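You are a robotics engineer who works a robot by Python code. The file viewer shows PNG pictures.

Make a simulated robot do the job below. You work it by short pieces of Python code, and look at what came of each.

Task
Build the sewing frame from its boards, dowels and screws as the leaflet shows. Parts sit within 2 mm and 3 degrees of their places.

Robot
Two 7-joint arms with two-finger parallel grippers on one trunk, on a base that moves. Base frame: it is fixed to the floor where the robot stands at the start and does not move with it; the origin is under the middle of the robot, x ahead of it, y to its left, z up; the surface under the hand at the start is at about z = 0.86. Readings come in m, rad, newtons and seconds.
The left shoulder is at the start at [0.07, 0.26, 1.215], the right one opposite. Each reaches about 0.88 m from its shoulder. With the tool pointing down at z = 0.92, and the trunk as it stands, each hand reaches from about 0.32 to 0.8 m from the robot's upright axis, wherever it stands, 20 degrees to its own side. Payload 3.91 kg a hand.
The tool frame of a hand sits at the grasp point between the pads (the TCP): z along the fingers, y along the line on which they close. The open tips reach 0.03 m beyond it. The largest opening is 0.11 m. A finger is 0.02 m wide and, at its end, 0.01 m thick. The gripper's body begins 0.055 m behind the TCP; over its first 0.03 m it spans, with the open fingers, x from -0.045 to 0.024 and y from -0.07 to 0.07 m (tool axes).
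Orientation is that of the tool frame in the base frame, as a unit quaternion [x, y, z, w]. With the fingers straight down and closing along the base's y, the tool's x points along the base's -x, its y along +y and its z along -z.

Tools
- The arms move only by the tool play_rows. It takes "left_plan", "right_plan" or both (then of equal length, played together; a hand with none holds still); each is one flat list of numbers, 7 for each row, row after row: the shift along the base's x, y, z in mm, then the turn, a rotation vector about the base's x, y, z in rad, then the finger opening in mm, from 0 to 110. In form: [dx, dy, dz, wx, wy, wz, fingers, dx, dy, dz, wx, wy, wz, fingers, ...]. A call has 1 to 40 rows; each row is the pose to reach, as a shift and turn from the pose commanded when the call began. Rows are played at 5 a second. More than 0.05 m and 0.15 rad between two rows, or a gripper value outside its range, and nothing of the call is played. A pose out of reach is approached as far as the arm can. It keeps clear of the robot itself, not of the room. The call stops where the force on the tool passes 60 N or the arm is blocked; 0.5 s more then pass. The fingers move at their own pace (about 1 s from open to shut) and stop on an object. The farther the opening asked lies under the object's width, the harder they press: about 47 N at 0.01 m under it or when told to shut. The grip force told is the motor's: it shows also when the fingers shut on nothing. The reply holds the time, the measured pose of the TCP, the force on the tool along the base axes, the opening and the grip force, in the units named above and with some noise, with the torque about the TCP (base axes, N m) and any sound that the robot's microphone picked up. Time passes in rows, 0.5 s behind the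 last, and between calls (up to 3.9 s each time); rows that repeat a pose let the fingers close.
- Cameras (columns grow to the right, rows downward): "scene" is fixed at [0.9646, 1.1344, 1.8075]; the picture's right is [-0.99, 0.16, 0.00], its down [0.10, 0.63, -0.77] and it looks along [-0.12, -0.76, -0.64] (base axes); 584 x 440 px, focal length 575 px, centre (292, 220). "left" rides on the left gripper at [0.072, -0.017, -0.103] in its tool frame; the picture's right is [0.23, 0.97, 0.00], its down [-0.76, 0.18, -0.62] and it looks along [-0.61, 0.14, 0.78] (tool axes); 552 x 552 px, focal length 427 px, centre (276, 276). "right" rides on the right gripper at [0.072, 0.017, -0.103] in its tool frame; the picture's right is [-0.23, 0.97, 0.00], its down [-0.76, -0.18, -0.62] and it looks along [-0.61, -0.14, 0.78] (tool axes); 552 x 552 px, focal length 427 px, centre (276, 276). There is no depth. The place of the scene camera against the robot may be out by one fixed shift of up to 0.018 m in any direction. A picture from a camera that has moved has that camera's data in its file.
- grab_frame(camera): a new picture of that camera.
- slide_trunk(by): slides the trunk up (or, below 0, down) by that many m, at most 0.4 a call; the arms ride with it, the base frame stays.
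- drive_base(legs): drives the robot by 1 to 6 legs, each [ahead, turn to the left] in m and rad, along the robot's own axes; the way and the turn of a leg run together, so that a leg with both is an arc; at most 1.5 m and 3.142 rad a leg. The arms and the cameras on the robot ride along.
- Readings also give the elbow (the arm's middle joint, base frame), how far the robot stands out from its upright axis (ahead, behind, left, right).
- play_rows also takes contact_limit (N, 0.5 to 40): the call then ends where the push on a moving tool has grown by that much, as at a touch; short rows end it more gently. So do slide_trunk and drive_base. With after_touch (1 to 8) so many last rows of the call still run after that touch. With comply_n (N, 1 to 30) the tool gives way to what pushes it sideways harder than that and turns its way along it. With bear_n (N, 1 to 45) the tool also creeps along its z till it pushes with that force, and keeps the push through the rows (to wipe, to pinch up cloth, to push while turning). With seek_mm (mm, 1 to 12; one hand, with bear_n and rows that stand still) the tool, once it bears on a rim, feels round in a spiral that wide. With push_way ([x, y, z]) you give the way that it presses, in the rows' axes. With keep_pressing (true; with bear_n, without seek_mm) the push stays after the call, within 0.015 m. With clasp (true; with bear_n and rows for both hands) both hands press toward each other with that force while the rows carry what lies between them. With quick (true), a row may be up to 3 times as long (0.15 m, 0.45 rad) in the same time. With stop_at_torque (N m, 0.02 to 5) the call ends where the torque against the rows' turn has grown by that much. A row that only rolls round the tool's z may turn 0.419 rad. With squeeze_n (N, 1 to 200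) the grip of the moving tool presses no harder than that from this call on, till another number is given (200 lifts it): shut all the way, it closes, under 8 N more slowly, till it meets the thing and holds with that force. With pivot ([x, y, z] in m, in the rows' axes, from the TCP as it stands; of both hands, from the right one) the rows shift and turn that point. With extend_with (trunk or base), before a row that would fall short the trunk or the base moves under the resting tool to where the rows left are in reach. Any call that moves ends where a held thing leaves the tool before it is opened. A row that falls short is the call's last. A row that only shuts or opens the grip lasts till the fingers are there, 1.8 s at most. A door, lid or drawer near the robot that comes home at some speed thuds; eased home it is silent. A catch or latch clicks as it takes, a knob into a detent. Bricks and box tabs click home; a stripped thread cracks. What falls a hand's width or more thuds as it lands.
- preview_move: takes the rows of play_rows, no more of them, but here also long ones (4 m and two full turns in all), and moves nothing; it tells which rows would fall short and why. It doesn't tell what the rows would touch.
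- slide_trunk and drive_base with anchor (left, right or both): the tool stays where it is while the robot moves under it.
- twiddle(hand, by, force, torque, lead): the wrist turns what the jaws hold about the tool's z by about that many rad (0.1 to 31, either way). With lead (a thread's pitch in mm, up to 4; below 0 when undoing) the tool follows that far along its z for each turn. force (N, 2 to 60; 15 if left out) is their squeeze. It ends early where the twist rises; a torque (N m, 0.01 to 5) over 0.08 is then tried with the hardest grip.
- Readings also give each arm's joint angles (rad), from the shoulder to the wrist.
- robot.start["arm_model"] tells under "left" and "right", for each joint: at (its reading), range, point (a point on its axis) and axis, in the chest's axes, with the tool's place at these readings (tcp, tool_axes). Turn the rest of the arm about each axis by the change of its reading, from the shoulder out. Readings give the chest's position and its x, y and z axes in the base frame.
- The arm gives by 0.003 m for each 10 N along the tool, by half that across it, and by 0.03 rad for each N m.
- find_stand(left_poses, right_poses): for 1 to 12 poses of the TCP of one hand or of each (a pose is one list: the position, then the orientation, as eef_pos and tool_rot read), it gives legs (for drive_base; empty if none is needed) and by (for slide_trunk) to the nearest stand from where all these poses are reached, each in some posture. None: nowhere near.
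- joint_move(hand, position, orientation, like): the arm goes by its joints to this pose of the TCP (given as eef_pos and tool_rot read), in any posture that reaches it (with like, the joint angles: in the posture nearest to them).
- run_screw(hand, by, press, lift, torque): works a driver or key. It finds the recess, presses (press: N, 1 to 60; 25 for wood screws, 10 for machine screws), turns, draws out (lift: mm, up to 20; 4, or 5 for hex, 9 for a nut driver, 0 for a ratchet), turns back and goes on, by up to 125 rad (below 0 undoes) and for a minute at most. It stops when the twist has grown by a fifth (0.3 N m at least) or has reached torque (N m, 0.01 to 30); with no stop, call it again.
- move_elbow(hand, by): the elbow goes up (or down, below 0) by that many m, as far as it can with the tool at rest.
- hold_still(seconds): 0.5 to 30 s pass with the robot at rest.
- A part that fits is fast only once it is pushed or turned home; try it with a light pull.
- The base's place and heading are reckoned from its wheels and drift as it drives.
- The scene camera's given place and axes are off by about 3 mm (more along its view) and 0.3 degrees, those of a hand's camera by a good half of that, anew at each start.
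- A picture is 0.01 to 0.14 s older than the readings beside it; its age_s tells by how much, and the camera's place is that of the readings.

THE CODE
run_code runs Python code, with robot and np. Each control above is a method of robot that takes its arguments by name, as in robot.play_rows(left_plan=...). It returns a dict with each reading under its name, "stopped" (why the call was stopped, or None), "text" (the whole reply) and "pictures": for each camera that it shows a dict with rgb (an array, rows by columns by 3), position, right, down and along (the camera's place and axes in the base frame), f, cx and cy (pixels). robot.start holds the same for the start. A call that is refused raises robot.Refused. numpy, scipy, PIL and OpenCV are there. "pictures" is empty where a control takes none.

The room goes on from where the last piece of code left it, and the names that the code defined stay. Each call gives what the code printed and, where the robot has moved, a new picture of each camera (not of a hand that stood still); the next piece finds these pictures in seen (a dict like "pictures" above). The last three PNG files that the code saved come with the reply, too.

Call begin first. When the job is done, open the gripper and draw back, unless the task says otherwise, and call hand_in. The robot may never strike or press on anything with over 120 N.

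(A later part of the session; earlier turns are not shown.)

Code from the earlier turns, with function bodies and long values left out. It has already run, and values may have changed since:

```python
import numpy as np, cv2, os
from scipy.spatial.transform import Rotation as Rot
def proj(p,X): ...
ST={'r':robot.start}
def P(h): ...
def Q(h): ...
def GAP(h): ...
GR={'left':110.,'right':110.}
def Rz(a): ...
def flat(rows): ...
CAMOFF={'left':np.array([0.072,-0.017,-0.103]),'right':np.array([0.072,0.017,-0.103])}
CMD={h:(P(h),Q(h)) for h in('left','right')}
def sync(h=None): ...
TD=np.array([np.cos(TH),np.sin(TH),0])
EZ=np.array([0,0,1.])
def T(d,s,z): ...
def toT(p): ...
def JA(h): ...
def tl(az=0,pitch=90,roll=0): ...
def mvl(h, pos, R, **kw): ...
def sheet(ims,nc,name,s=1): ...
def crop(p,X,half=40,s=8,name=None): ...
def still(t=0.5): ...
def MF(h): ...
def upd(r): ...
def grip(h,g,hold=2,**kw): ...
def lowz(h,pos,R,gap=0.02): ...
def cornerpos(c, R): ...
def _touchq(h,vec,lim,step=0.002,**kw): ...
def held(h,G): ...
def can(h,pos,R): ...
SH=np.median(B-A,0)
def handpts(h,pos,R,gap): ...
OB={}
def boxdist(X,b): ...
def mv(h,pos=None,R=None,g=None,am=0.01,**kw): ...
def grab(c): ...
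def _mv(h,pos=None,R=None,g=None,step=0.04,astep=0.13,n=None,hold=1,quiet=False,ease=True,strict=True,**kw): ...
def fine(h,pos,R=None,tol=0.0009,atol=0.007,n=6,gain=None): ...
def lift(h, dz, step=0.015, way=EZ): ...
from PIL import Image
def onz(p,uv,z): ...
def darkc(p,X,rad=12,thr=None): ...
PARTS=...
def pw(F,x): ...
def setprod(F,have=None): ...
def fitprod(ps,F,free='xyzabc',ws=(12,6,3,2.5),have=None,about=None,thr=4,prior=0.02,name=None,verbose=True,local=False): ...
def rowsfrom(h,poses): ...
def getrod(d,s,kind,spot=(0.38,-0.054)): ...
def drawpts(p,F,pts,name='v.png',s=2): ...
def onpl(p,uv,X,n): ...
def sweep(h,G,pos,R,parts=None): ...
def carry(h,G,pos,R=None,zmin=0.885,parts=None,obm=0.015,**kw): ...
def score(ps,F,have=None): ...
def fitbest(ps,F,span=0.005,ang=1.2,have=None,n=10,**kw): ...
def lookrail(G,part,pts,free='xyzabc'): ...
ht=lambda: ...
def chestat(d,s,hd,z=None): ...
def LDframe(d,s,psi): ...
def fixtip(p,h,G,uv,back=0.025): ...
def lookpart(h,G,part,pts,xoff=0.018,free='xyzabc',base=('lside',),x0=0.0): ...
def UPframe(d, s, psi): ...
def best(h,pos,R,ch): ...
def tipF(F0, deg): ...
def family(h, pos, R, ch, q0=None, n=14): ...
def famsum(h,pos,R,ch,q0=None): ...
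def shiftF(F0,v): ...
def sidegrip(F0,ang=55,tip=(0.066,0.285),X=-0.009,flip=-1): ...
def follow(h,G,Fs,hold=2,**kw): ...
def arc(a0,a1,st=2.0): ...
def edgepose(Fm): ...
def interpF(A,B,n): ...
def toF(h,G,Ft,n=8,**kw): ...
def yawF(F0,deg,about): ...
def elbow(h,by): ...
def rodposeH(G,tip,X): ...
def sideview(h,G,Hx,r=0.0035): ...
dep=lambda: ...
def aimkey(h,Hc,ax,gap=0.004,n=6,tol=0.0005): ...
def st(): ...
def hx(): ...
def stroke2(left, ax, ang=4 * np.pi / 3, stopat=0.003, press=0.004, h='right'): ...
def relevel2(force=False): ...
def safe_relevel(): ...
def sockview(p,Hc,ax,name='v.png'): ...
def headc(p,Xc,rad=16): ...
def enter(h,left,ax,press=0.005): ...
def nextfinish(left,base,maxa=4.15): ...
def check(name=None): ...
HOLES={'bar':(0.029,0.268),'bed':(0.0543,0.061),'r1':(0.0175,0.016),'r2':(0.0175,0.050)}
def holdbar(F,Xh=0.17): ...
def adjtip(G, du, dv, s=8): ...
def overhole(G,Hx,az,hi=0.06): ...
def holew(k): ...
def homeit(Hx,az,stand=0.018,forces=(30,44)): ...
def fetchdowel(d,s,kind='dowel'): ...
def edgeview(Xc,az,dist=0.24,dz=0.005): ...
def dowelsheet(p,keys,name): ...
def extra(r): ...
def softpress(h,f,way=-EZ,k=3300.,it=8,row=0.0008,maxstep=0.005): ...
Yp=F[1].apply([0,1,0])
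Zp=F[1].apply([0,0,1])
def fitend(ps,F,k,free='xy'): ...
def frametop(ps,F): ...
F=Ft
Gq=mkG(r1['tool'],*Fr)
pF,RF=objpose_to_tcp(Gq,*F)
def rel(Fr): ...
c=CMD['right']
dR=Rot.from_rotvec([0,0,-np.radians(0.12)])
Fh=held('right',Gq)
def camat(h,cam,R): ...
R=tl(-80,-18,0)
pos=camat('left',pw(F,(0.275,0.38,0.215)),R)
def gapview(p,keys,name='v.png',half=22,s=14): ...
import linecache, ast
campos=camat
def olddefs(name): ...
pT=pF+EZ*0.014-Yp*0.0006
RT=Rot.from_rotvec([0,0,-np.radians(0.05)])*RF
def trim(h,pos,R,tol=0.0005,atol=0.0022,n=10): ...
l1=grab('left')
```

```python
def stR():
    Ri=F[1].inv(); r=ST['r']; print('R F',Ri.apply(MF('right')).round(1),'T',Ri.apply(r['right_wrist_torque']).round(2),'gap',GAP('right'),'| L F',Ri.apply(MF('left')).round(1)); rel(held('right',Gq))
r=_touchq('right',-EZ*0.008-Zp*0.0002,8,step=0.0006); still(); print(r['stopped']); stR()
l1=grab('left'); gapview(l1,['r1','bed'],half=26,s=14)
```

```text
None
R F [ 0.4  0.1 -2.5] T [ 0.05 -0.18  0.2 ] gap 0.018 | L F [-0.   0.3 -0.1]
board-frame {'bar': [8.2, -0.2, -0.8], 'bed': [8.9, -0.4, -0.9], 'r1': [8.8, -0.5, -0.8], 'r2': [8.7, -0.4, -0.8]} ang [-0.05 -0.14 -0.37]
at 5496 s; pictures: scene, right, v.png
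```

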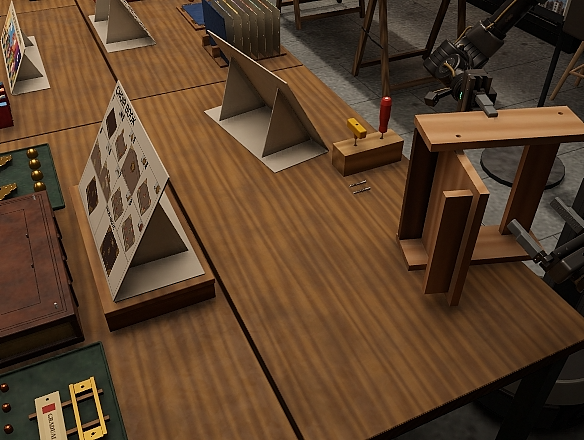

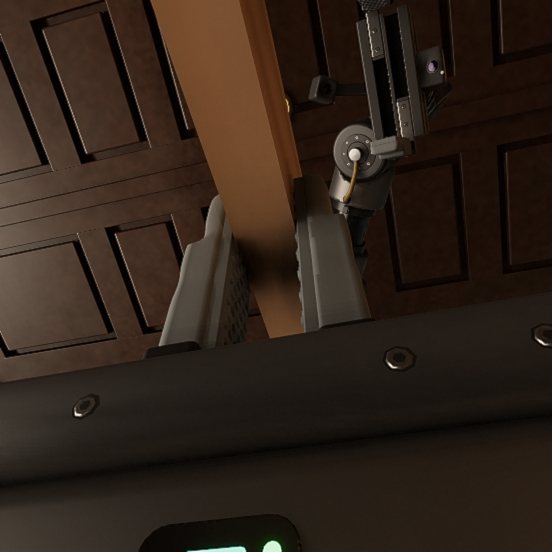

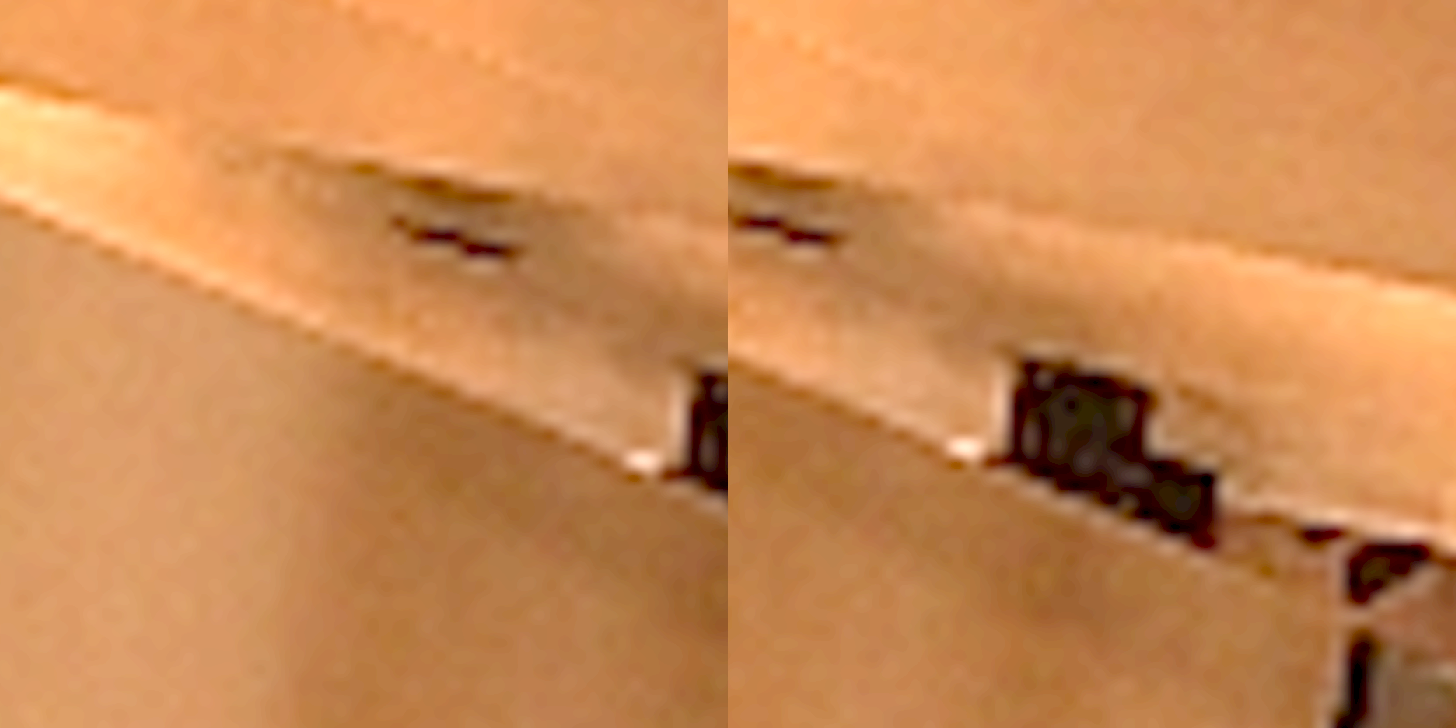

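```python
print(softpress('right',10,k=6000,it=4,maxstep=0.002)); still(); stR()
print(softpress('right',22,k=6000,it=4,maxstep=0.002)); still(); stR()
l1=grab('left'); Fr=fitprod([l1],held('right',Gq),'xbc',ws=(5,3,2.5),local=True,prior=0.1,have=['rside'],about=P('right')); rel(Fr)
Image.fromarray(np.clip(255*(cv2.resize(l1['rgb'][:200],None,fx=3,fy=3,interpolation=cv2.INTER_CUBIC)/255.)**0.5,0,255).astype(np.uint8)).save('v.png')
```

```text
[(5, 1192.2), (4, 1192.2), (7, 1192.0), (10, 1191.7)]
R F [ 8.6  1.2 -2. ] T [ 0.2  -0.27  0.2 ] gap 0.018 | L F [0.  0.4 0.1]
board-frame {'bar': [5.0, -0.2, -0.7], 'bed': [7.0, 0.2, -0.7], 'r1': [6.9, 0.3, -0.7], 'r2': [6.7, 0.2, -0.7]} ang [ 0.11 -0.46 -0.61]
[(11, 1192.0), (12, 1191.8), (15, 1191.5), (18, 1191.3)]
R F [16.9  1.7 -2.8] T [ 0.2  -0.29  0.31] gap 0.018 | L F [-0.3 -0.2 -0.2]
board-frame {'bar': [4.5, 0.3, -1.2], 'bed': [6.8, 0.4, -1.1], 'r1': [6.8, 0.4, -1.2], 'r2': [6.4, 0.4, -1.2]} ang [ 0.03 -0.55 -0.77]
fit {'x': -1.1, 'b': 0.1, 'c': -0.0} n 106 med 0.05 inl 0.97
board-frame {'bar': [3.7, 0.3, -1.2], 'bed': [5.7, 0.4, -1.1], 'r1': [5.5, 0.4, -1.2], 'r2': [5.2, 0.4, -1.2]} ang [ 0.03 -0.46 -0.79]
at 5505 s; pictures: scene, v.png
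```

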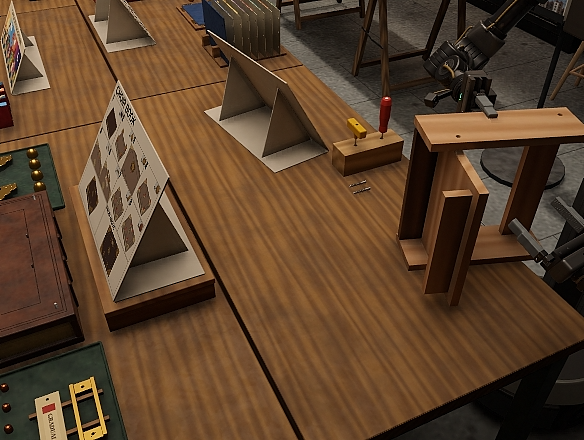

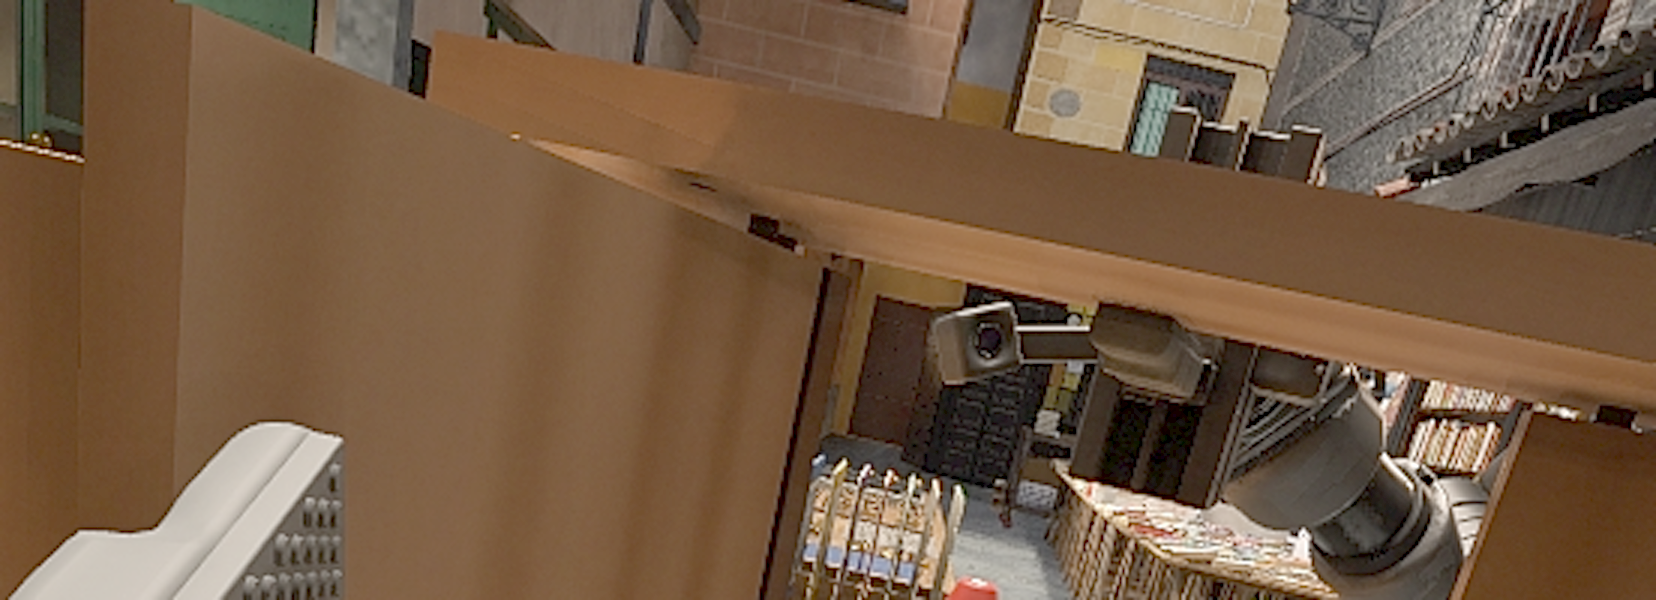

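```python
Fh=held('right',Gq); OB['rside']=(pw(Fh,PARTS['rside'][0]),Fh[1],np.array(PARTS['rside'][1]))
mv('left',CMD['left'][0]+Yp*0.04+Zp*0.03,quiet=True,g=20)
mvl('left',T(0.36,0.36,1.30),tl(-70,20),quiet=True); print(JA('left').round(2))
RP=tl(-35,75); Xp=pw(F,(0.318+0.006,0.033,0.042)); pP=cornerpos(Xp,RP); print(famsum('left',pP,RP,None))
mvl('left',T(0.42,0.20,1.33),tl(-45,60),quiet=True); print(JA('left').round(2))
mv('left',pP+EZ*0.04,RP,quiet=True,hold=2); print(JA('left').round(2)); mv('left',pP+EZ*0.008,RP,quiet=True,hold=3,om=0.003)
r=_touchq('left',-EZ*0.016,4,step=0.001); still(); print(r['stopped'],'face X %.1f'%((lowz('left',P('left'),Q('left'))-0.878)*1000)); stR()
```

```text
[ 0.64  1.32 -0.48  1.99 -0.73  0.55 -1.95]
best 0.45 [ 1.97  0.05 -2.09  1.38 -0.95  0.3  -0.77] elbow z 1.55 ok z 1.50..1.60
[ 1.72  0.66 -1.23  1.98 -1.47 -0.   -0.99]
[ 1.91  0.08 -1.8   1.28 -1.25  0.23 -0.93]
stopped in row 12 (left hand): the force on the tool changed by as much as was asked; the commanded pose now lies on the row's line, as far along as the tool got face X 323.4
R F [1.1 0.1 1.7] T [-0.03  0.09  0.57] gap 0.018 | L F [1.  0.4 0.4]
board-frame {'bar': [4.3, 0.1, -1.2], 'bed': [6.2, 0.5, -1.2], 'r1': [6.3, 0.5, -1.2], 'r2': [6.0, 0.5, -1.2]} ang [ 0.11 -0.46 -0.45]
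at 5518 s; pictures: scene, left
```

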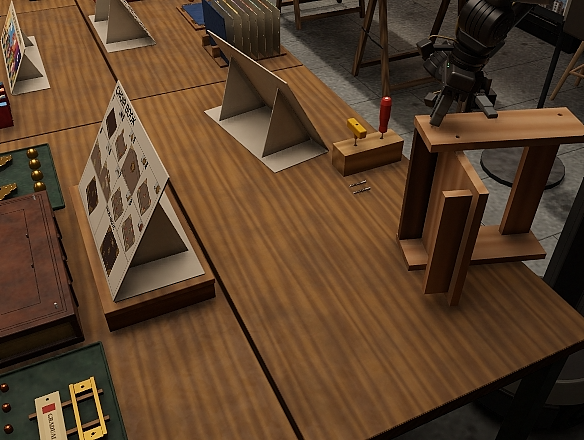

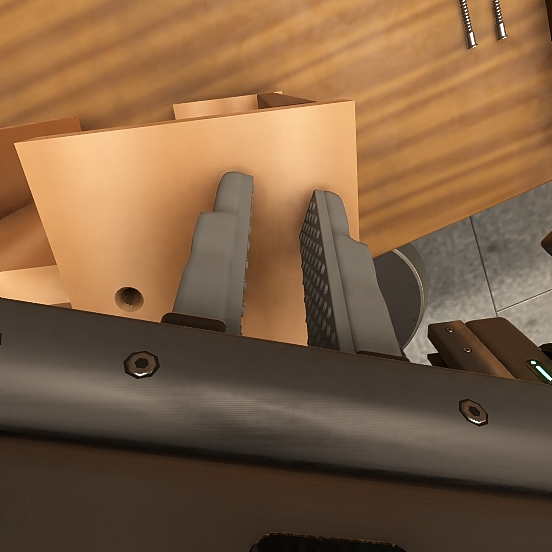

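```python
def press2(fl,fr,it=6,ms=0.0025):
    for i in range(it):
        cl,cr=ST['r']['left_force'][2],ST['r']['right_force'][2]
        if cl>fl-2 and cr>fr-2: break
        dl=np.clip((fl-cl)/3500,-0.001,ms); dr=np.clip((fr-cr)/3500,-0.001,ms); n=4
        pl={h:flat(rowsfrom(h,[(CMD[h][0]-EZ*d*k/n,CMD[h][1]) for k in list(range(1,n+1))+[n]])) for h,d in (('left',dl),('right',dr))}
        r=upd(robot.play_rows(left_plan=pl['left'],right_plan=pl['right']))
        for h,d in (('left',dl),('right',dr)): CMD[h]=(CMD[h][0]-EZ*d,CMD[h][1])
        Fh=held('right',Gq); print('L %.0f R %.0f'%(r['left_force'][2],r['right_force'][2]),'gap under left %.1f'%((lowz('left',P('left'),Q('left'))-1.196)*1000),'by right: r1 %.1f bar %.1f'%tuple((pw(Fh,(0.3,)+HOLES[k])[2]-1.178)*1000 for k in ('r1','bar')),'lat',np.round(r['left_force'][:2]),np.round(r['right_force'][:2]),extra(r))
        if r['stopped']: print(r['stopped']); sync(); return False
    return True
sync(); press2(22,10,it=6) and press2(34,16,it=6)
```

```text
L 5 R 6 gap under left 3.9 by right: r1 6.2 bar 4.2 lat [-1. -1.] [-0.  2.] 
L 10 R 8 gap under left 3.8 by right: r1 6.0 bar 4.4 lat [-0.  0.] [1. 1.] 
L 12 R 8 gap under left 3.6 by right: r1 6.6 bar 5.0 lat [-1. -0.] [2. 2.] 
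L 17 R 6 gap under left 5.3 by right: r1 6.5 bar 4.8 lat [-1. -1.] [1. 2.] 
L 18 R 10 gap under left 4.9 by right: r1 6.0 bar 4.7 lat [ 0. -1.] [2. 4.] 
L 22 R 10 gap under left 4.3 by right: r1 4.8 bar 4.3 lat [ 2. -1.] [2. 2.] 
L 24 R 12 gap under left 3.9 by right: r1 4.6 bar 4.1 lat [-0.  0.] [3. 2.] 
L 27 R 13 gap under left 3.0 by right: r1 4.4 bar 3.9 lat [1. 0.] [3. 1.] 
L 33 R 13 gap under left 2.5 by right: r1 4.0 bar 3.5 lat [-2. -1.] [6. 3.] 
L 31 R 14 gap under left 2.7 by right: r1 3.7 bar 3.2 lat [-1.  1.] [4. 1.] 
L 31 R 14 gap under left 2.7 by right: r1 4.1 bar 2.8 lat [1. 1.] [1. 3.] 
L 33 R 16 gap under left 2.3 by right: r1 3.8 bar 2.5 lat [1. 0.] [3. 4.]
at 5531 s; pictures: scene, left
```

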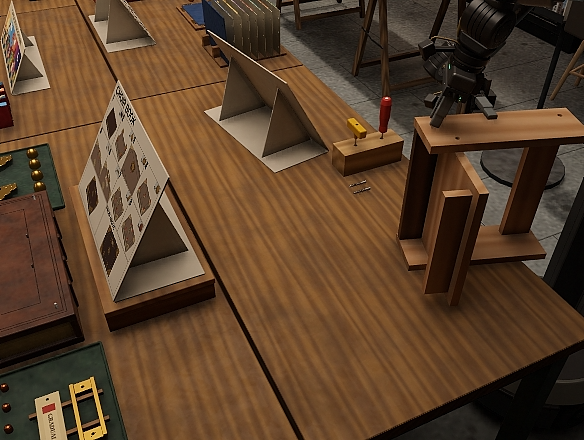

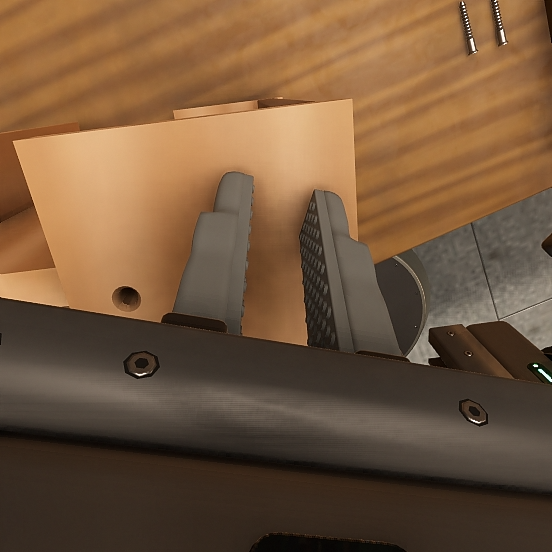

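```python
press2(38,22,it=6,ms=0.002) and press2(42,29,it=7,ms=0.002)
```

```text
L 36 R 20 gap under left 1.2 by right: r1 3.0 bar 2.1 lat [2. 1.] [5. 2.] 
L 34 R 19 gap under left 1.2 by right: r1 3.1 bar 1.8 lat [2. 2.] [2. 4.] 
L 39 R 20 gap under left 0.8 by right: r1 2.6 bar 1.7 lat [4. 1.] [4. 3.] 
L 37 R 21 gap under left 0.8 by right: r1 2.7 bar 1.4 lat [ 2. -0.] [6. 4.] 
L 41 R 23 gap under left 0.6 by right: r1 0.9 bar -0.3 lat [2. 1.] [8. 5.] 
L 38 R 28 gap under left 0.3 by right: r1 0.6 bar -0.9 lat [2. 2.] [8. 4.] 
L 41 R 28 gap under left 0.1 by right: r1 1.1 bar -0.4 lat [4. 2.] [6. 3.]
at 5539 s; pictures: scene
```

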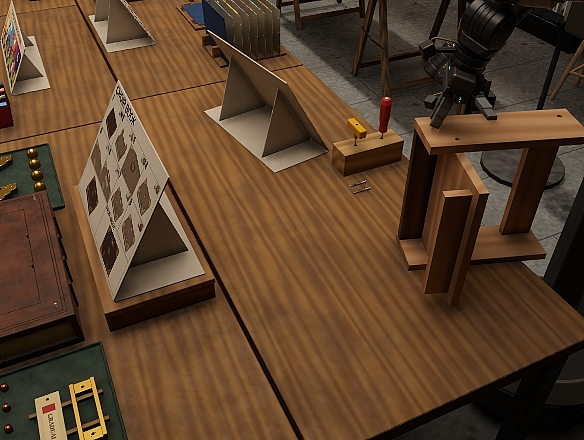

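```python
press2(45,35,it=6,ms=0.0015); still(); stR()
for i in range(6):
    cl,cr=ST['r']['left_force'][2],ST['r']['right_force'][2]
    if cl<3 and cr<3: break
    dl,dr=np.clip(cl/3500,0,0.005),np.clip(cr/5000,0,0.004)
    upd(robot.play_rows(left_plan=flat([[0,0,dl*1000*k/3,0,0,0,GR['left']] for k in (1,2,3,3)]),right_plan=flat([[0,0,dr*1000*k/3,0,0,0,GR['right']] for k in (1,2,3,3)])))
    print(ST['r']['left_force'],ST['r']['right_force'])
sync(); lift('left',0.05); stR()
```

```text
L 41 R 30 gap under left -0.9 by right: r1 1.0 bar -0.6 lat [4. 3.] [5. 1.] 
L 42 R 34 gap under left -1.2 by right: r1 0.9 bar -0.3 lat [3. 2.] [5. 2.] 
L 44 R 33 gap under left -1.3 by right: r1 0.9 bar -0.3 lat [5. 1.] [7. 2.] 
R F [33.8  2.  -6.4] T [0.16 0.49 0.78] gap 0.0181 | L F [44.5  2.1 -4.3]
board-frame {'bar': [-0.3, -0.1, -0.8], 'bed': [1.2, -0.3, -0.8], 'r1': [0.9, -0.3, -0.8], 'r2': [0.7, -0.3, -0.8]} ang [-0.05 -0.3  -0.85]
[2.2, 0.6, 34.3] [6.7, 2.6, 26.2]
[0.5, -0.2, 27.1] [3.4, -0.1, 16.9]
[0.6, -1.7, 14.1] [2.1, 0.9, 10.3]
[-2.0, -1.3, 9.2] [0.1, 2.2, 7.3]
[-1.6, -2.5, 7.2] [1.9, 3.9, 4.1]
[1.5, 0.2, 0.4] [-2.4, 0.1, 3.0]
R F [3.6 0.  2.5] T [-0.07  0.08  0.41] gap 0.018 | L F [ 0.   0.2 -0.2]
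board-frame {'bar': [-0.2, 0.1, -0.8], 'bed': [1.1, -0.1, -0.8], 'r1': [1.1, -0.2, -0.8], 'r2': [0.9, -0.1, -0.8]} ang [-0.05 -0.3  -0.45]
at 5551 s; pictures: scene, left
```

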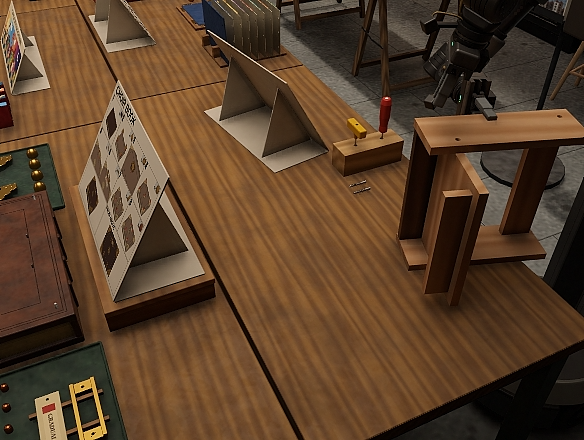

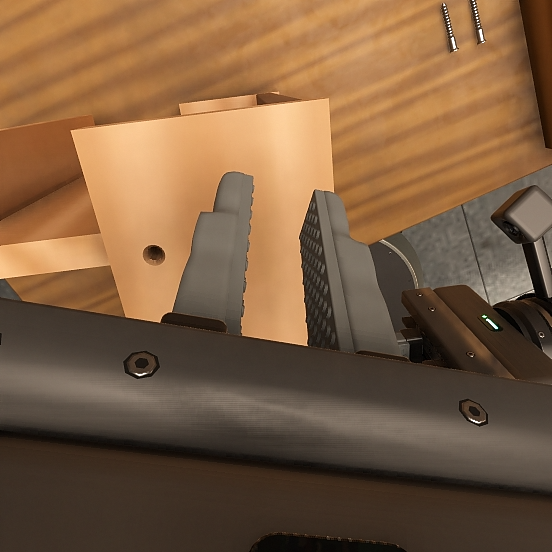

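```python
grip('right',30,hold=1); grip('right',50,hold=1); still(); sync('right'); print(MF('right').round(1))
_mv('right',CMD['right'][0]-Yp*0.08,step=0.02,quiet=True,hold=1)
HAVE=['bed','foot','lside','rail','bar','rside']; setprod(F)
mv('left',T(0.40,0.28,1.36),tl(-50,55),quiet=True)
def seamview(Xc,az,dist=0.2,name='v.png',half=70,s=7):
    R=tl(az,0,90)*Rot.identity(); cam=Xc-Rz(az+17).apply(TD)*dist; mvl('right',campos('right',cam,R),R,quiet=True,hold=3,g=100); fine('right',campos('right',cam,R),R,n=3); p=grab('right')
    im=crop(p,Xc,half,s).astype(float); im=np.clip(255*(im/np.percentile(im,97))**0.6,0,255).astype(np.uint8); print('cam dz %.1f'%((p['position'][2]-Xc[2])*1000)); return p,im
p1,i1=seamview(pw(F,(0.3,0.008,0.04)),52); p2,i2=seamview(pw(F,(0.3,0.02,0.285)),58)
sheet([i1,i2],2,'v.png')
```

```text
[-0.3  0.1 -0.1]
cam dz -2.5
cam dz -3.4
at 5571 s; pictures: scene, right, left, v.png
```

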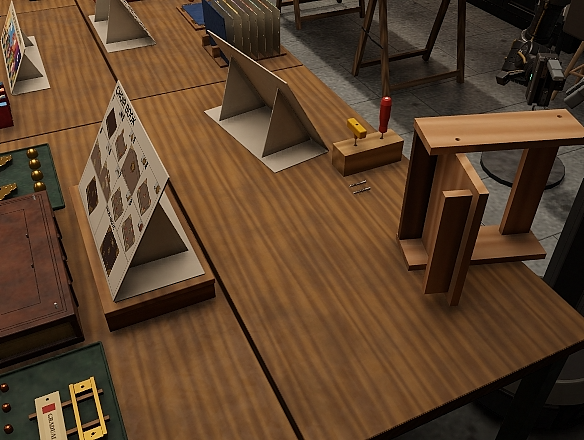

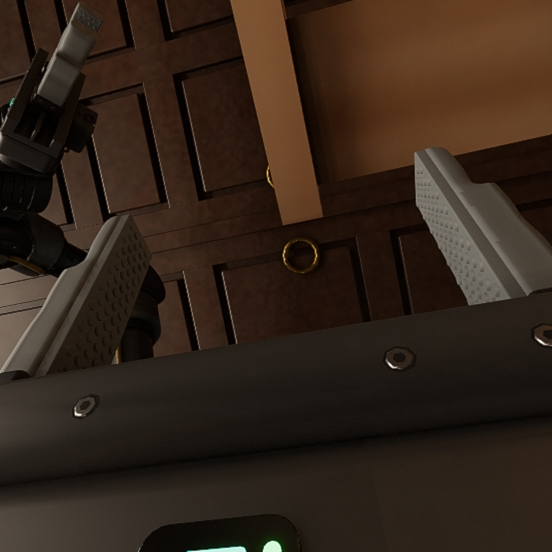

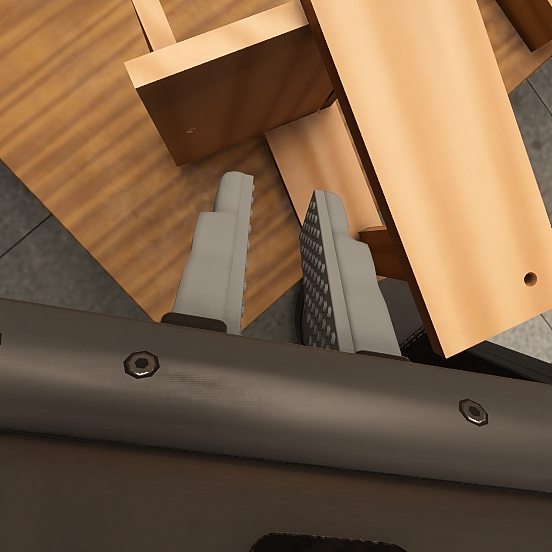

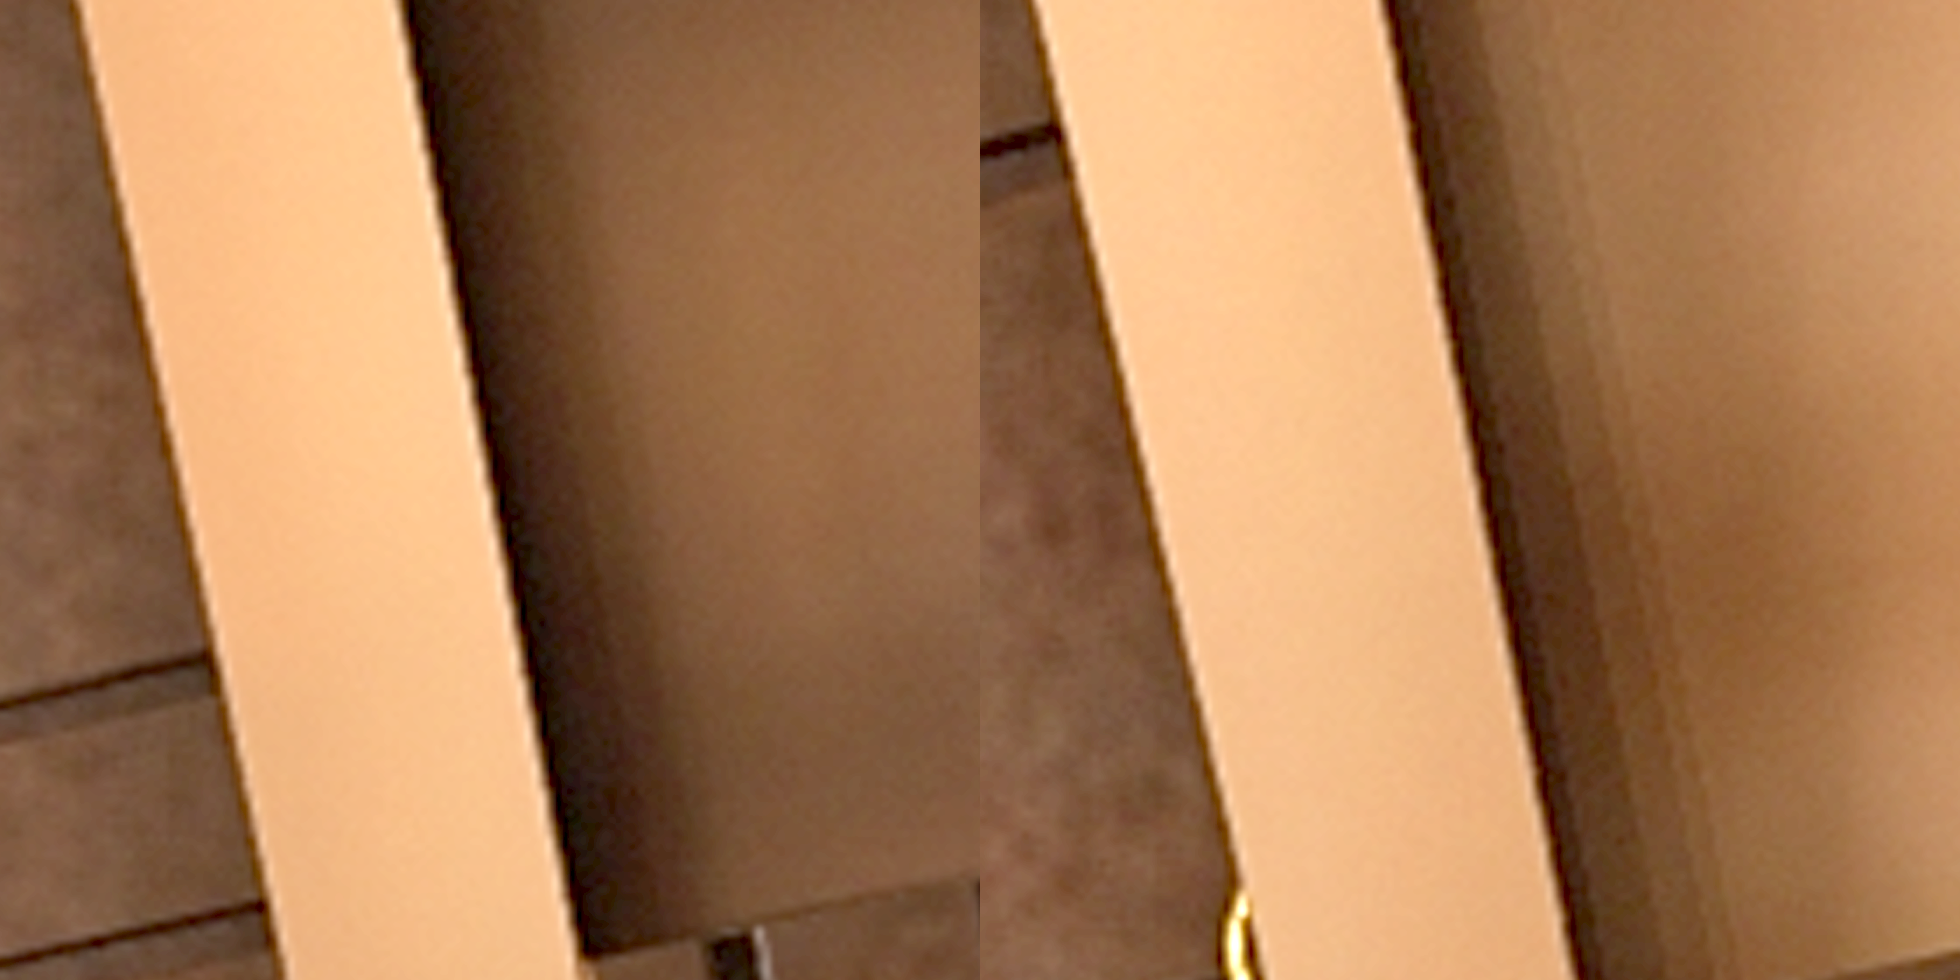

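```python
mvl('left',T(0.33,0.38,1.27),tl(-55,20,-60),quiet=True,g=100)
R=tl(-55,0,-90); Xc=pw(F,(0.3,0.085,0.07)); cam=Xc-Rz(-55-17).apply(TD)*0.26+EZ*0.001; pos=campos('left',cam,R); print(toT(pos),min(boxdist(handpts('left',pos,R,0.1),b).min() for b in OB.values()))
if min(boxdist(handpts('left',pos,R,0.1),b).min() for b in OB.values())<0.02:
    R=tl(-40,0,-90); cam=Xc-Rz(-57).apply(TD)*0.30+EZ*0.001; pos=campos('left',cam,R); print(toT(pos),min(boxdist(handpts('left',pos,R,0.1),b).min() for b in OB.values()))
mvl('left',pos,R,quiet=True,hold=3); fine('left',pos,R,n=3); p=grab('left'); print('cam dz',p['position'][2]-Xc[2])
im=crop(p,Xc,80,6).astype(float); Image.fromarray(np.clip(255*(im/np.percentile(im,97))**0.6,0,255).astype(np.uint8)).save('v.png')
```

```text
[0.4039 0.2416 1.196 ] 0.05157730079022378
cam dz 0.0003872107815217074
at 5579 s; pictures: scene, left, v.png
```

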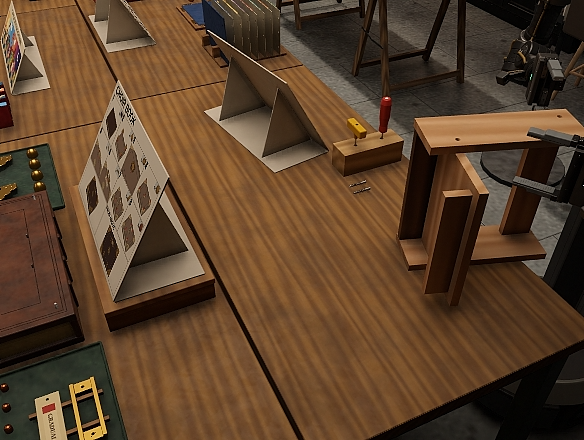

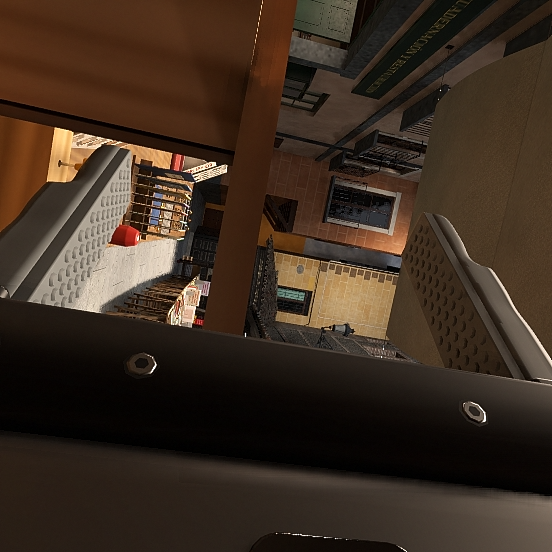

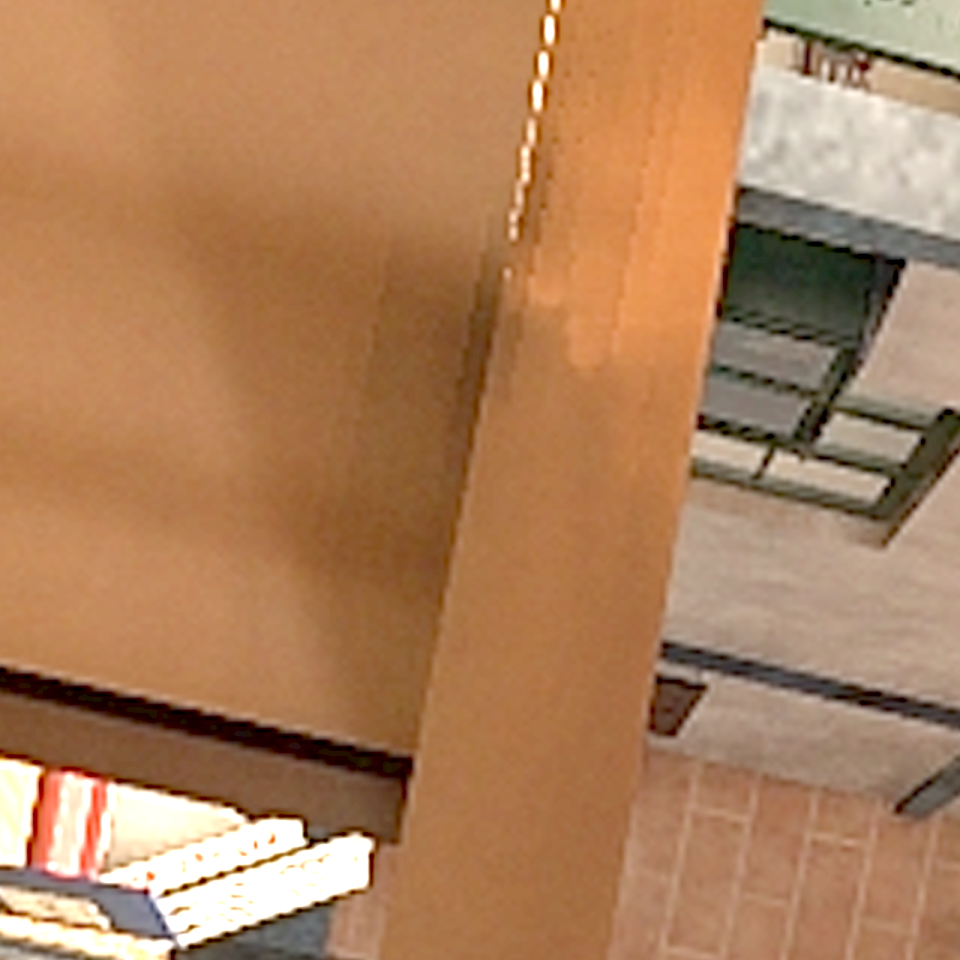

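```python
mv('left',T(0.32,0.36,1.15),tl(-70,0,-130),quiet=True); holdbar(F); pL0,RL0=P('left'),Q('left')
mv('right',CMD['right'][0]-Yp*0.05+EZ*0.05,quiet=True); print(JA('right').round(2),toT(P('right')))
mv('right',T(0.33,-0.10,1.29),tl(55,10,50),quiet=True); elbow('right',0.2)
mvl('right',T(0.40,-0.05,1.33),tl(40,50),quiet=True); print(JA('right').round(2))
SH={'bed':(0.0903,0.061),'bar':(0.029,0.302)}
R=tl(25,60); Xc=pw(F,(0.318,)+SH['bed']); pos=campos('right',Xc+EZ*0.25,R); print(toT(pos),can('right',pos,R))
```

```text
(True, 'every row is in reach')
[ 1.03  0.84 -1.94  1.43  0.11  1.21  0.82]
fit {'x': -0.6, 'y': 0.4} n 69 med 0.13 inl 1.00
[-0.8 -0.3 -0.5]
left holds 0.0697 [ 1.2 -0.8 -2.6] [ 0.   -0.02 -0.  ]
Traceback (most recent call last):
  File "code364", line 2, in <module>
    mv('right',CMD['right'][0]-Yp*0.05+EZ*0.05,quiet=True); print(JA('right').round(2),toT(P('right')))
    ~~^^^^^^^^^^^^^^^^^^^^^^^^^^^^^^^^^^^^^^^^^^^^^^^^^^^^
  File "code99", line 18, in mv
    return _mv_ob(h,pos,R,g,**kw)
  File "code69", line 35, in mv
    return _mv_pre(h,pos,R,g,**kw)
  File "code65", line 8, in mv
    if not ok: raise Bad('preview: '+t)
               ^^^^^^^^^^^^^^^^^^^^^^^^
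Bad: preview: right hand would fall short: row 1, 2 (row 1: joint 4 at its end (1 is at the shoulder); short by 0.018 m and 0.0 rad; the last pose is in reach with the trunk moved by -0.45 m; with extend_with the robot looks for a place from which the rows are in reach)
at 5596 s; pictures: scene, left, k.png
```

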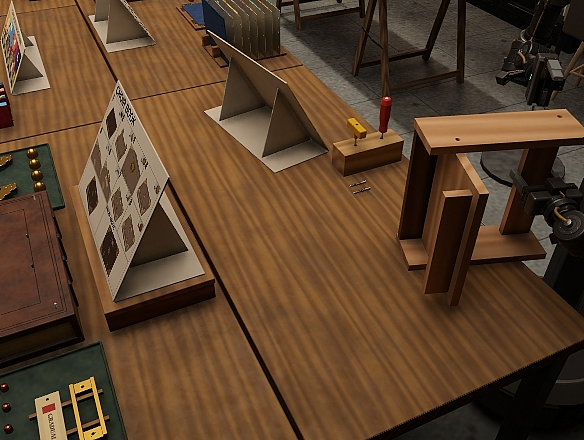

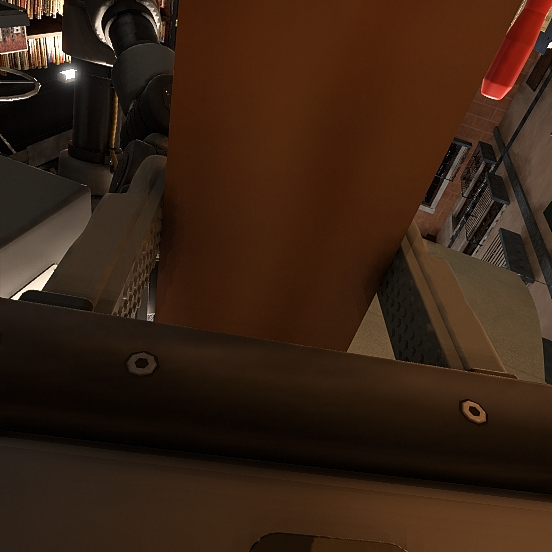

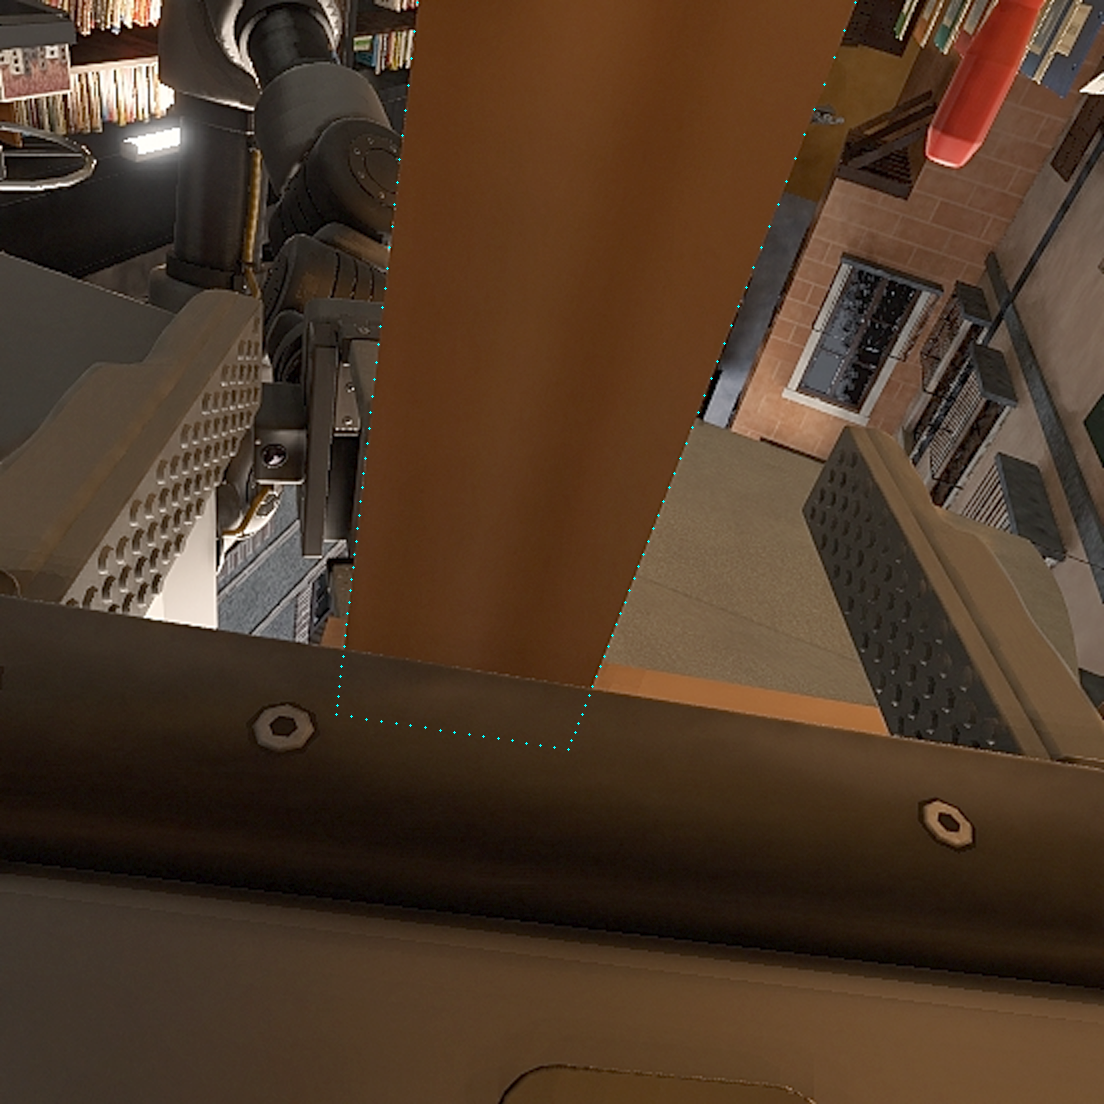

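```python
print(JA('right').round(2),toT(P('right')))
mv('right',T(0.34,-0.06,1.22),tl(62,0,70),quiet=True); print(JA('right').round(2))
mv('right',T(0.36,-0.06,1.29),tl(62,10,40),quiet=True); elbow('right',0.2)
mvl('right',T(0.40,-0.03,1.33),tl(50,48),quiet=True); print(JA('right').round(2))
SH={'bed':(0.0903,0.061),'bar':(0.029,0.302)}
R=tl(35,62); Xc=pw(F,(0.318,)+SH['bed']); pos=campos('right',Xc+EZ*0.25,R); print(toT(pos),can('right',pos,R))
```

```text
[-0.14  0.28 -0.61  2.46 -0.42 -0.51 -1.19] [0.2007 0.0491 1.1932]
[ 0.27  0.62 -0.43  2.22 -0.56 -0.11 -1.03]
elbow [ 1.45  0.95 -1.82  2.31  0.11 -0.29 -1.12] [ 0.18 -0.52  1.38] None 
[ 2.11  0.52 -1.91  2.12 -0.73 -0.13 -0.8 ]
[0.472  0.1278 1.3213] (True, 'every row is in reach')
at 5604 s; pictures: scene, right, left
```

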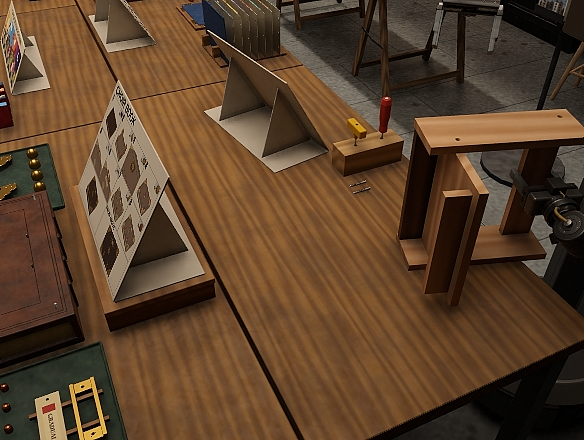

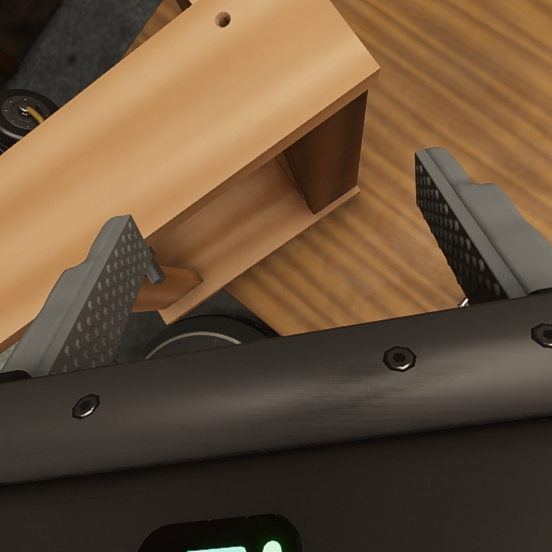

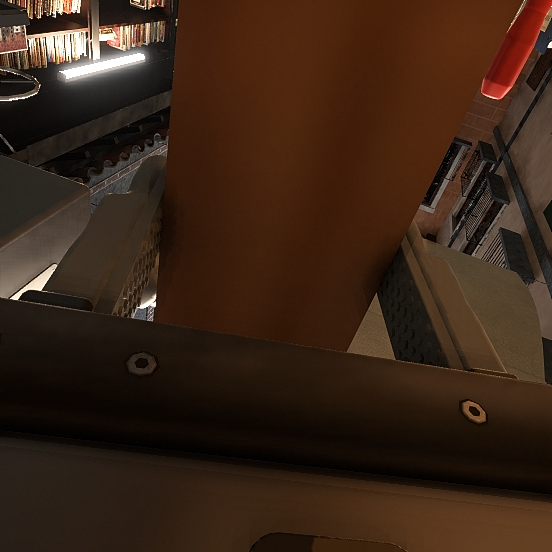

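```python
ims=[]; SHW={}
for k,az in (('bed',35),('bar',70)):
    R=tl(az,62); Xc=pw(F,(0.318,)+SH[k]); pos=campos('right',Xc+EZ*0.25,R); mvl('right',pos,R,quiet=True,hold=3); p=grab('right')
    SHW[k]=onz(p,darkc(p,Xc,12),Xc[2]); print(k,(F[1].inv().apply(SHW[k]-Xc)*1000).round(1),JA('right').round(2))
    im=crop(p,Xc,18,18).astype(float); ims.append(np.clip(255*(im/255)**0.5,0,255).astype(np.uint8))
sheet(ims,2,'v.png')
for (d,s,hd) in [(-0.122,0.033,0),(-0.122,0.033,0.25),(-0.06,0.033,0.2)]:
    ch=chestat(d,s,hd,1.425); print(d,s,hd)
    for k in SH:
        for zz in (0.16,0.12): print('   ',k,zz,famsum('right',SHW[k]+EZ*zz,tl(np.degrees(hd),90),ch))
```

```text
bed [ 0.  -0.9 -0.6] [ 2.09 -0.11 -1.92  1.39 -0.95  0.18 -0.58]
bar [ 0.   0.1 -0.6] [ 2.2   0.02 -1.69  2.2  -0.85  0.02 -0.49]
-0.122 0.033 0
    bed 0.16 none
    bed 0.12 none
    bar 0.16 best 0.20 [ 2.29 -0.21 -1.7   1.72 -1.16  0.65  0.45] elbow z 1.66 ok z 1.64..1.73
    bar 0.12 best 0.18 [ 2.2  -0.22 -1.71  1.76 -1.16  0.55  0.48] elbow z 1.63 ok z 1.61..1.70
-0.122 0.033 0.25
    bed 0.16 best 0.22 [ 2.16 -0.12 -2.28  1.   -1.24  0.9  -0.52] elbow z 1.62 ok z 1.62..1.64
    bed 0.12 best 0.21 [ 2.08 -0.07 -2.19  1.05 -1.25  0.76 -0.48] elbow z 1.59 ok z 1.59..1.62
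    bar 0.16 best 0.41 [ 2.43  0.01 -1.92  1.99 -0.89  0.65  0.49] elbow z 1.71 ok z 1.64..1.76
    bar 0.12 best 0.39 [ 2.35 -0.01 -1.94  2.03 -0.88  0.54  0.52] elbow z 1.68 ok z 1.62..1.74
-0.06 0.033 0.2
    bed 0.16 best 0.30 [ 2.3  -0.1  -2.27  1.35 -0.96  0.87 -0.1 ] elbow z 1.66 ok z 1.62..1.68
    bed 0.12 best 0.32 [ 2.22 -0.09 -2.24  1.39 -0.96  0.76 -0.08] elbow z 1.64 ok z 1.59..1.66
    bar 0.16 best 0.34 [ 2.46 -0.06 -1.78  2.07 -0.85  0.64  0.71] elbow z 1.71 ok z 1.65..1.77
    bar 0.12 best 0.32 [ 2.2  -0.08 -1.62  2.1  -1.14  0.49  0.7 ] elbow z 1.65 ok z 1.62..1.75
at 5610 s; pictures: scene, right, v.png
```

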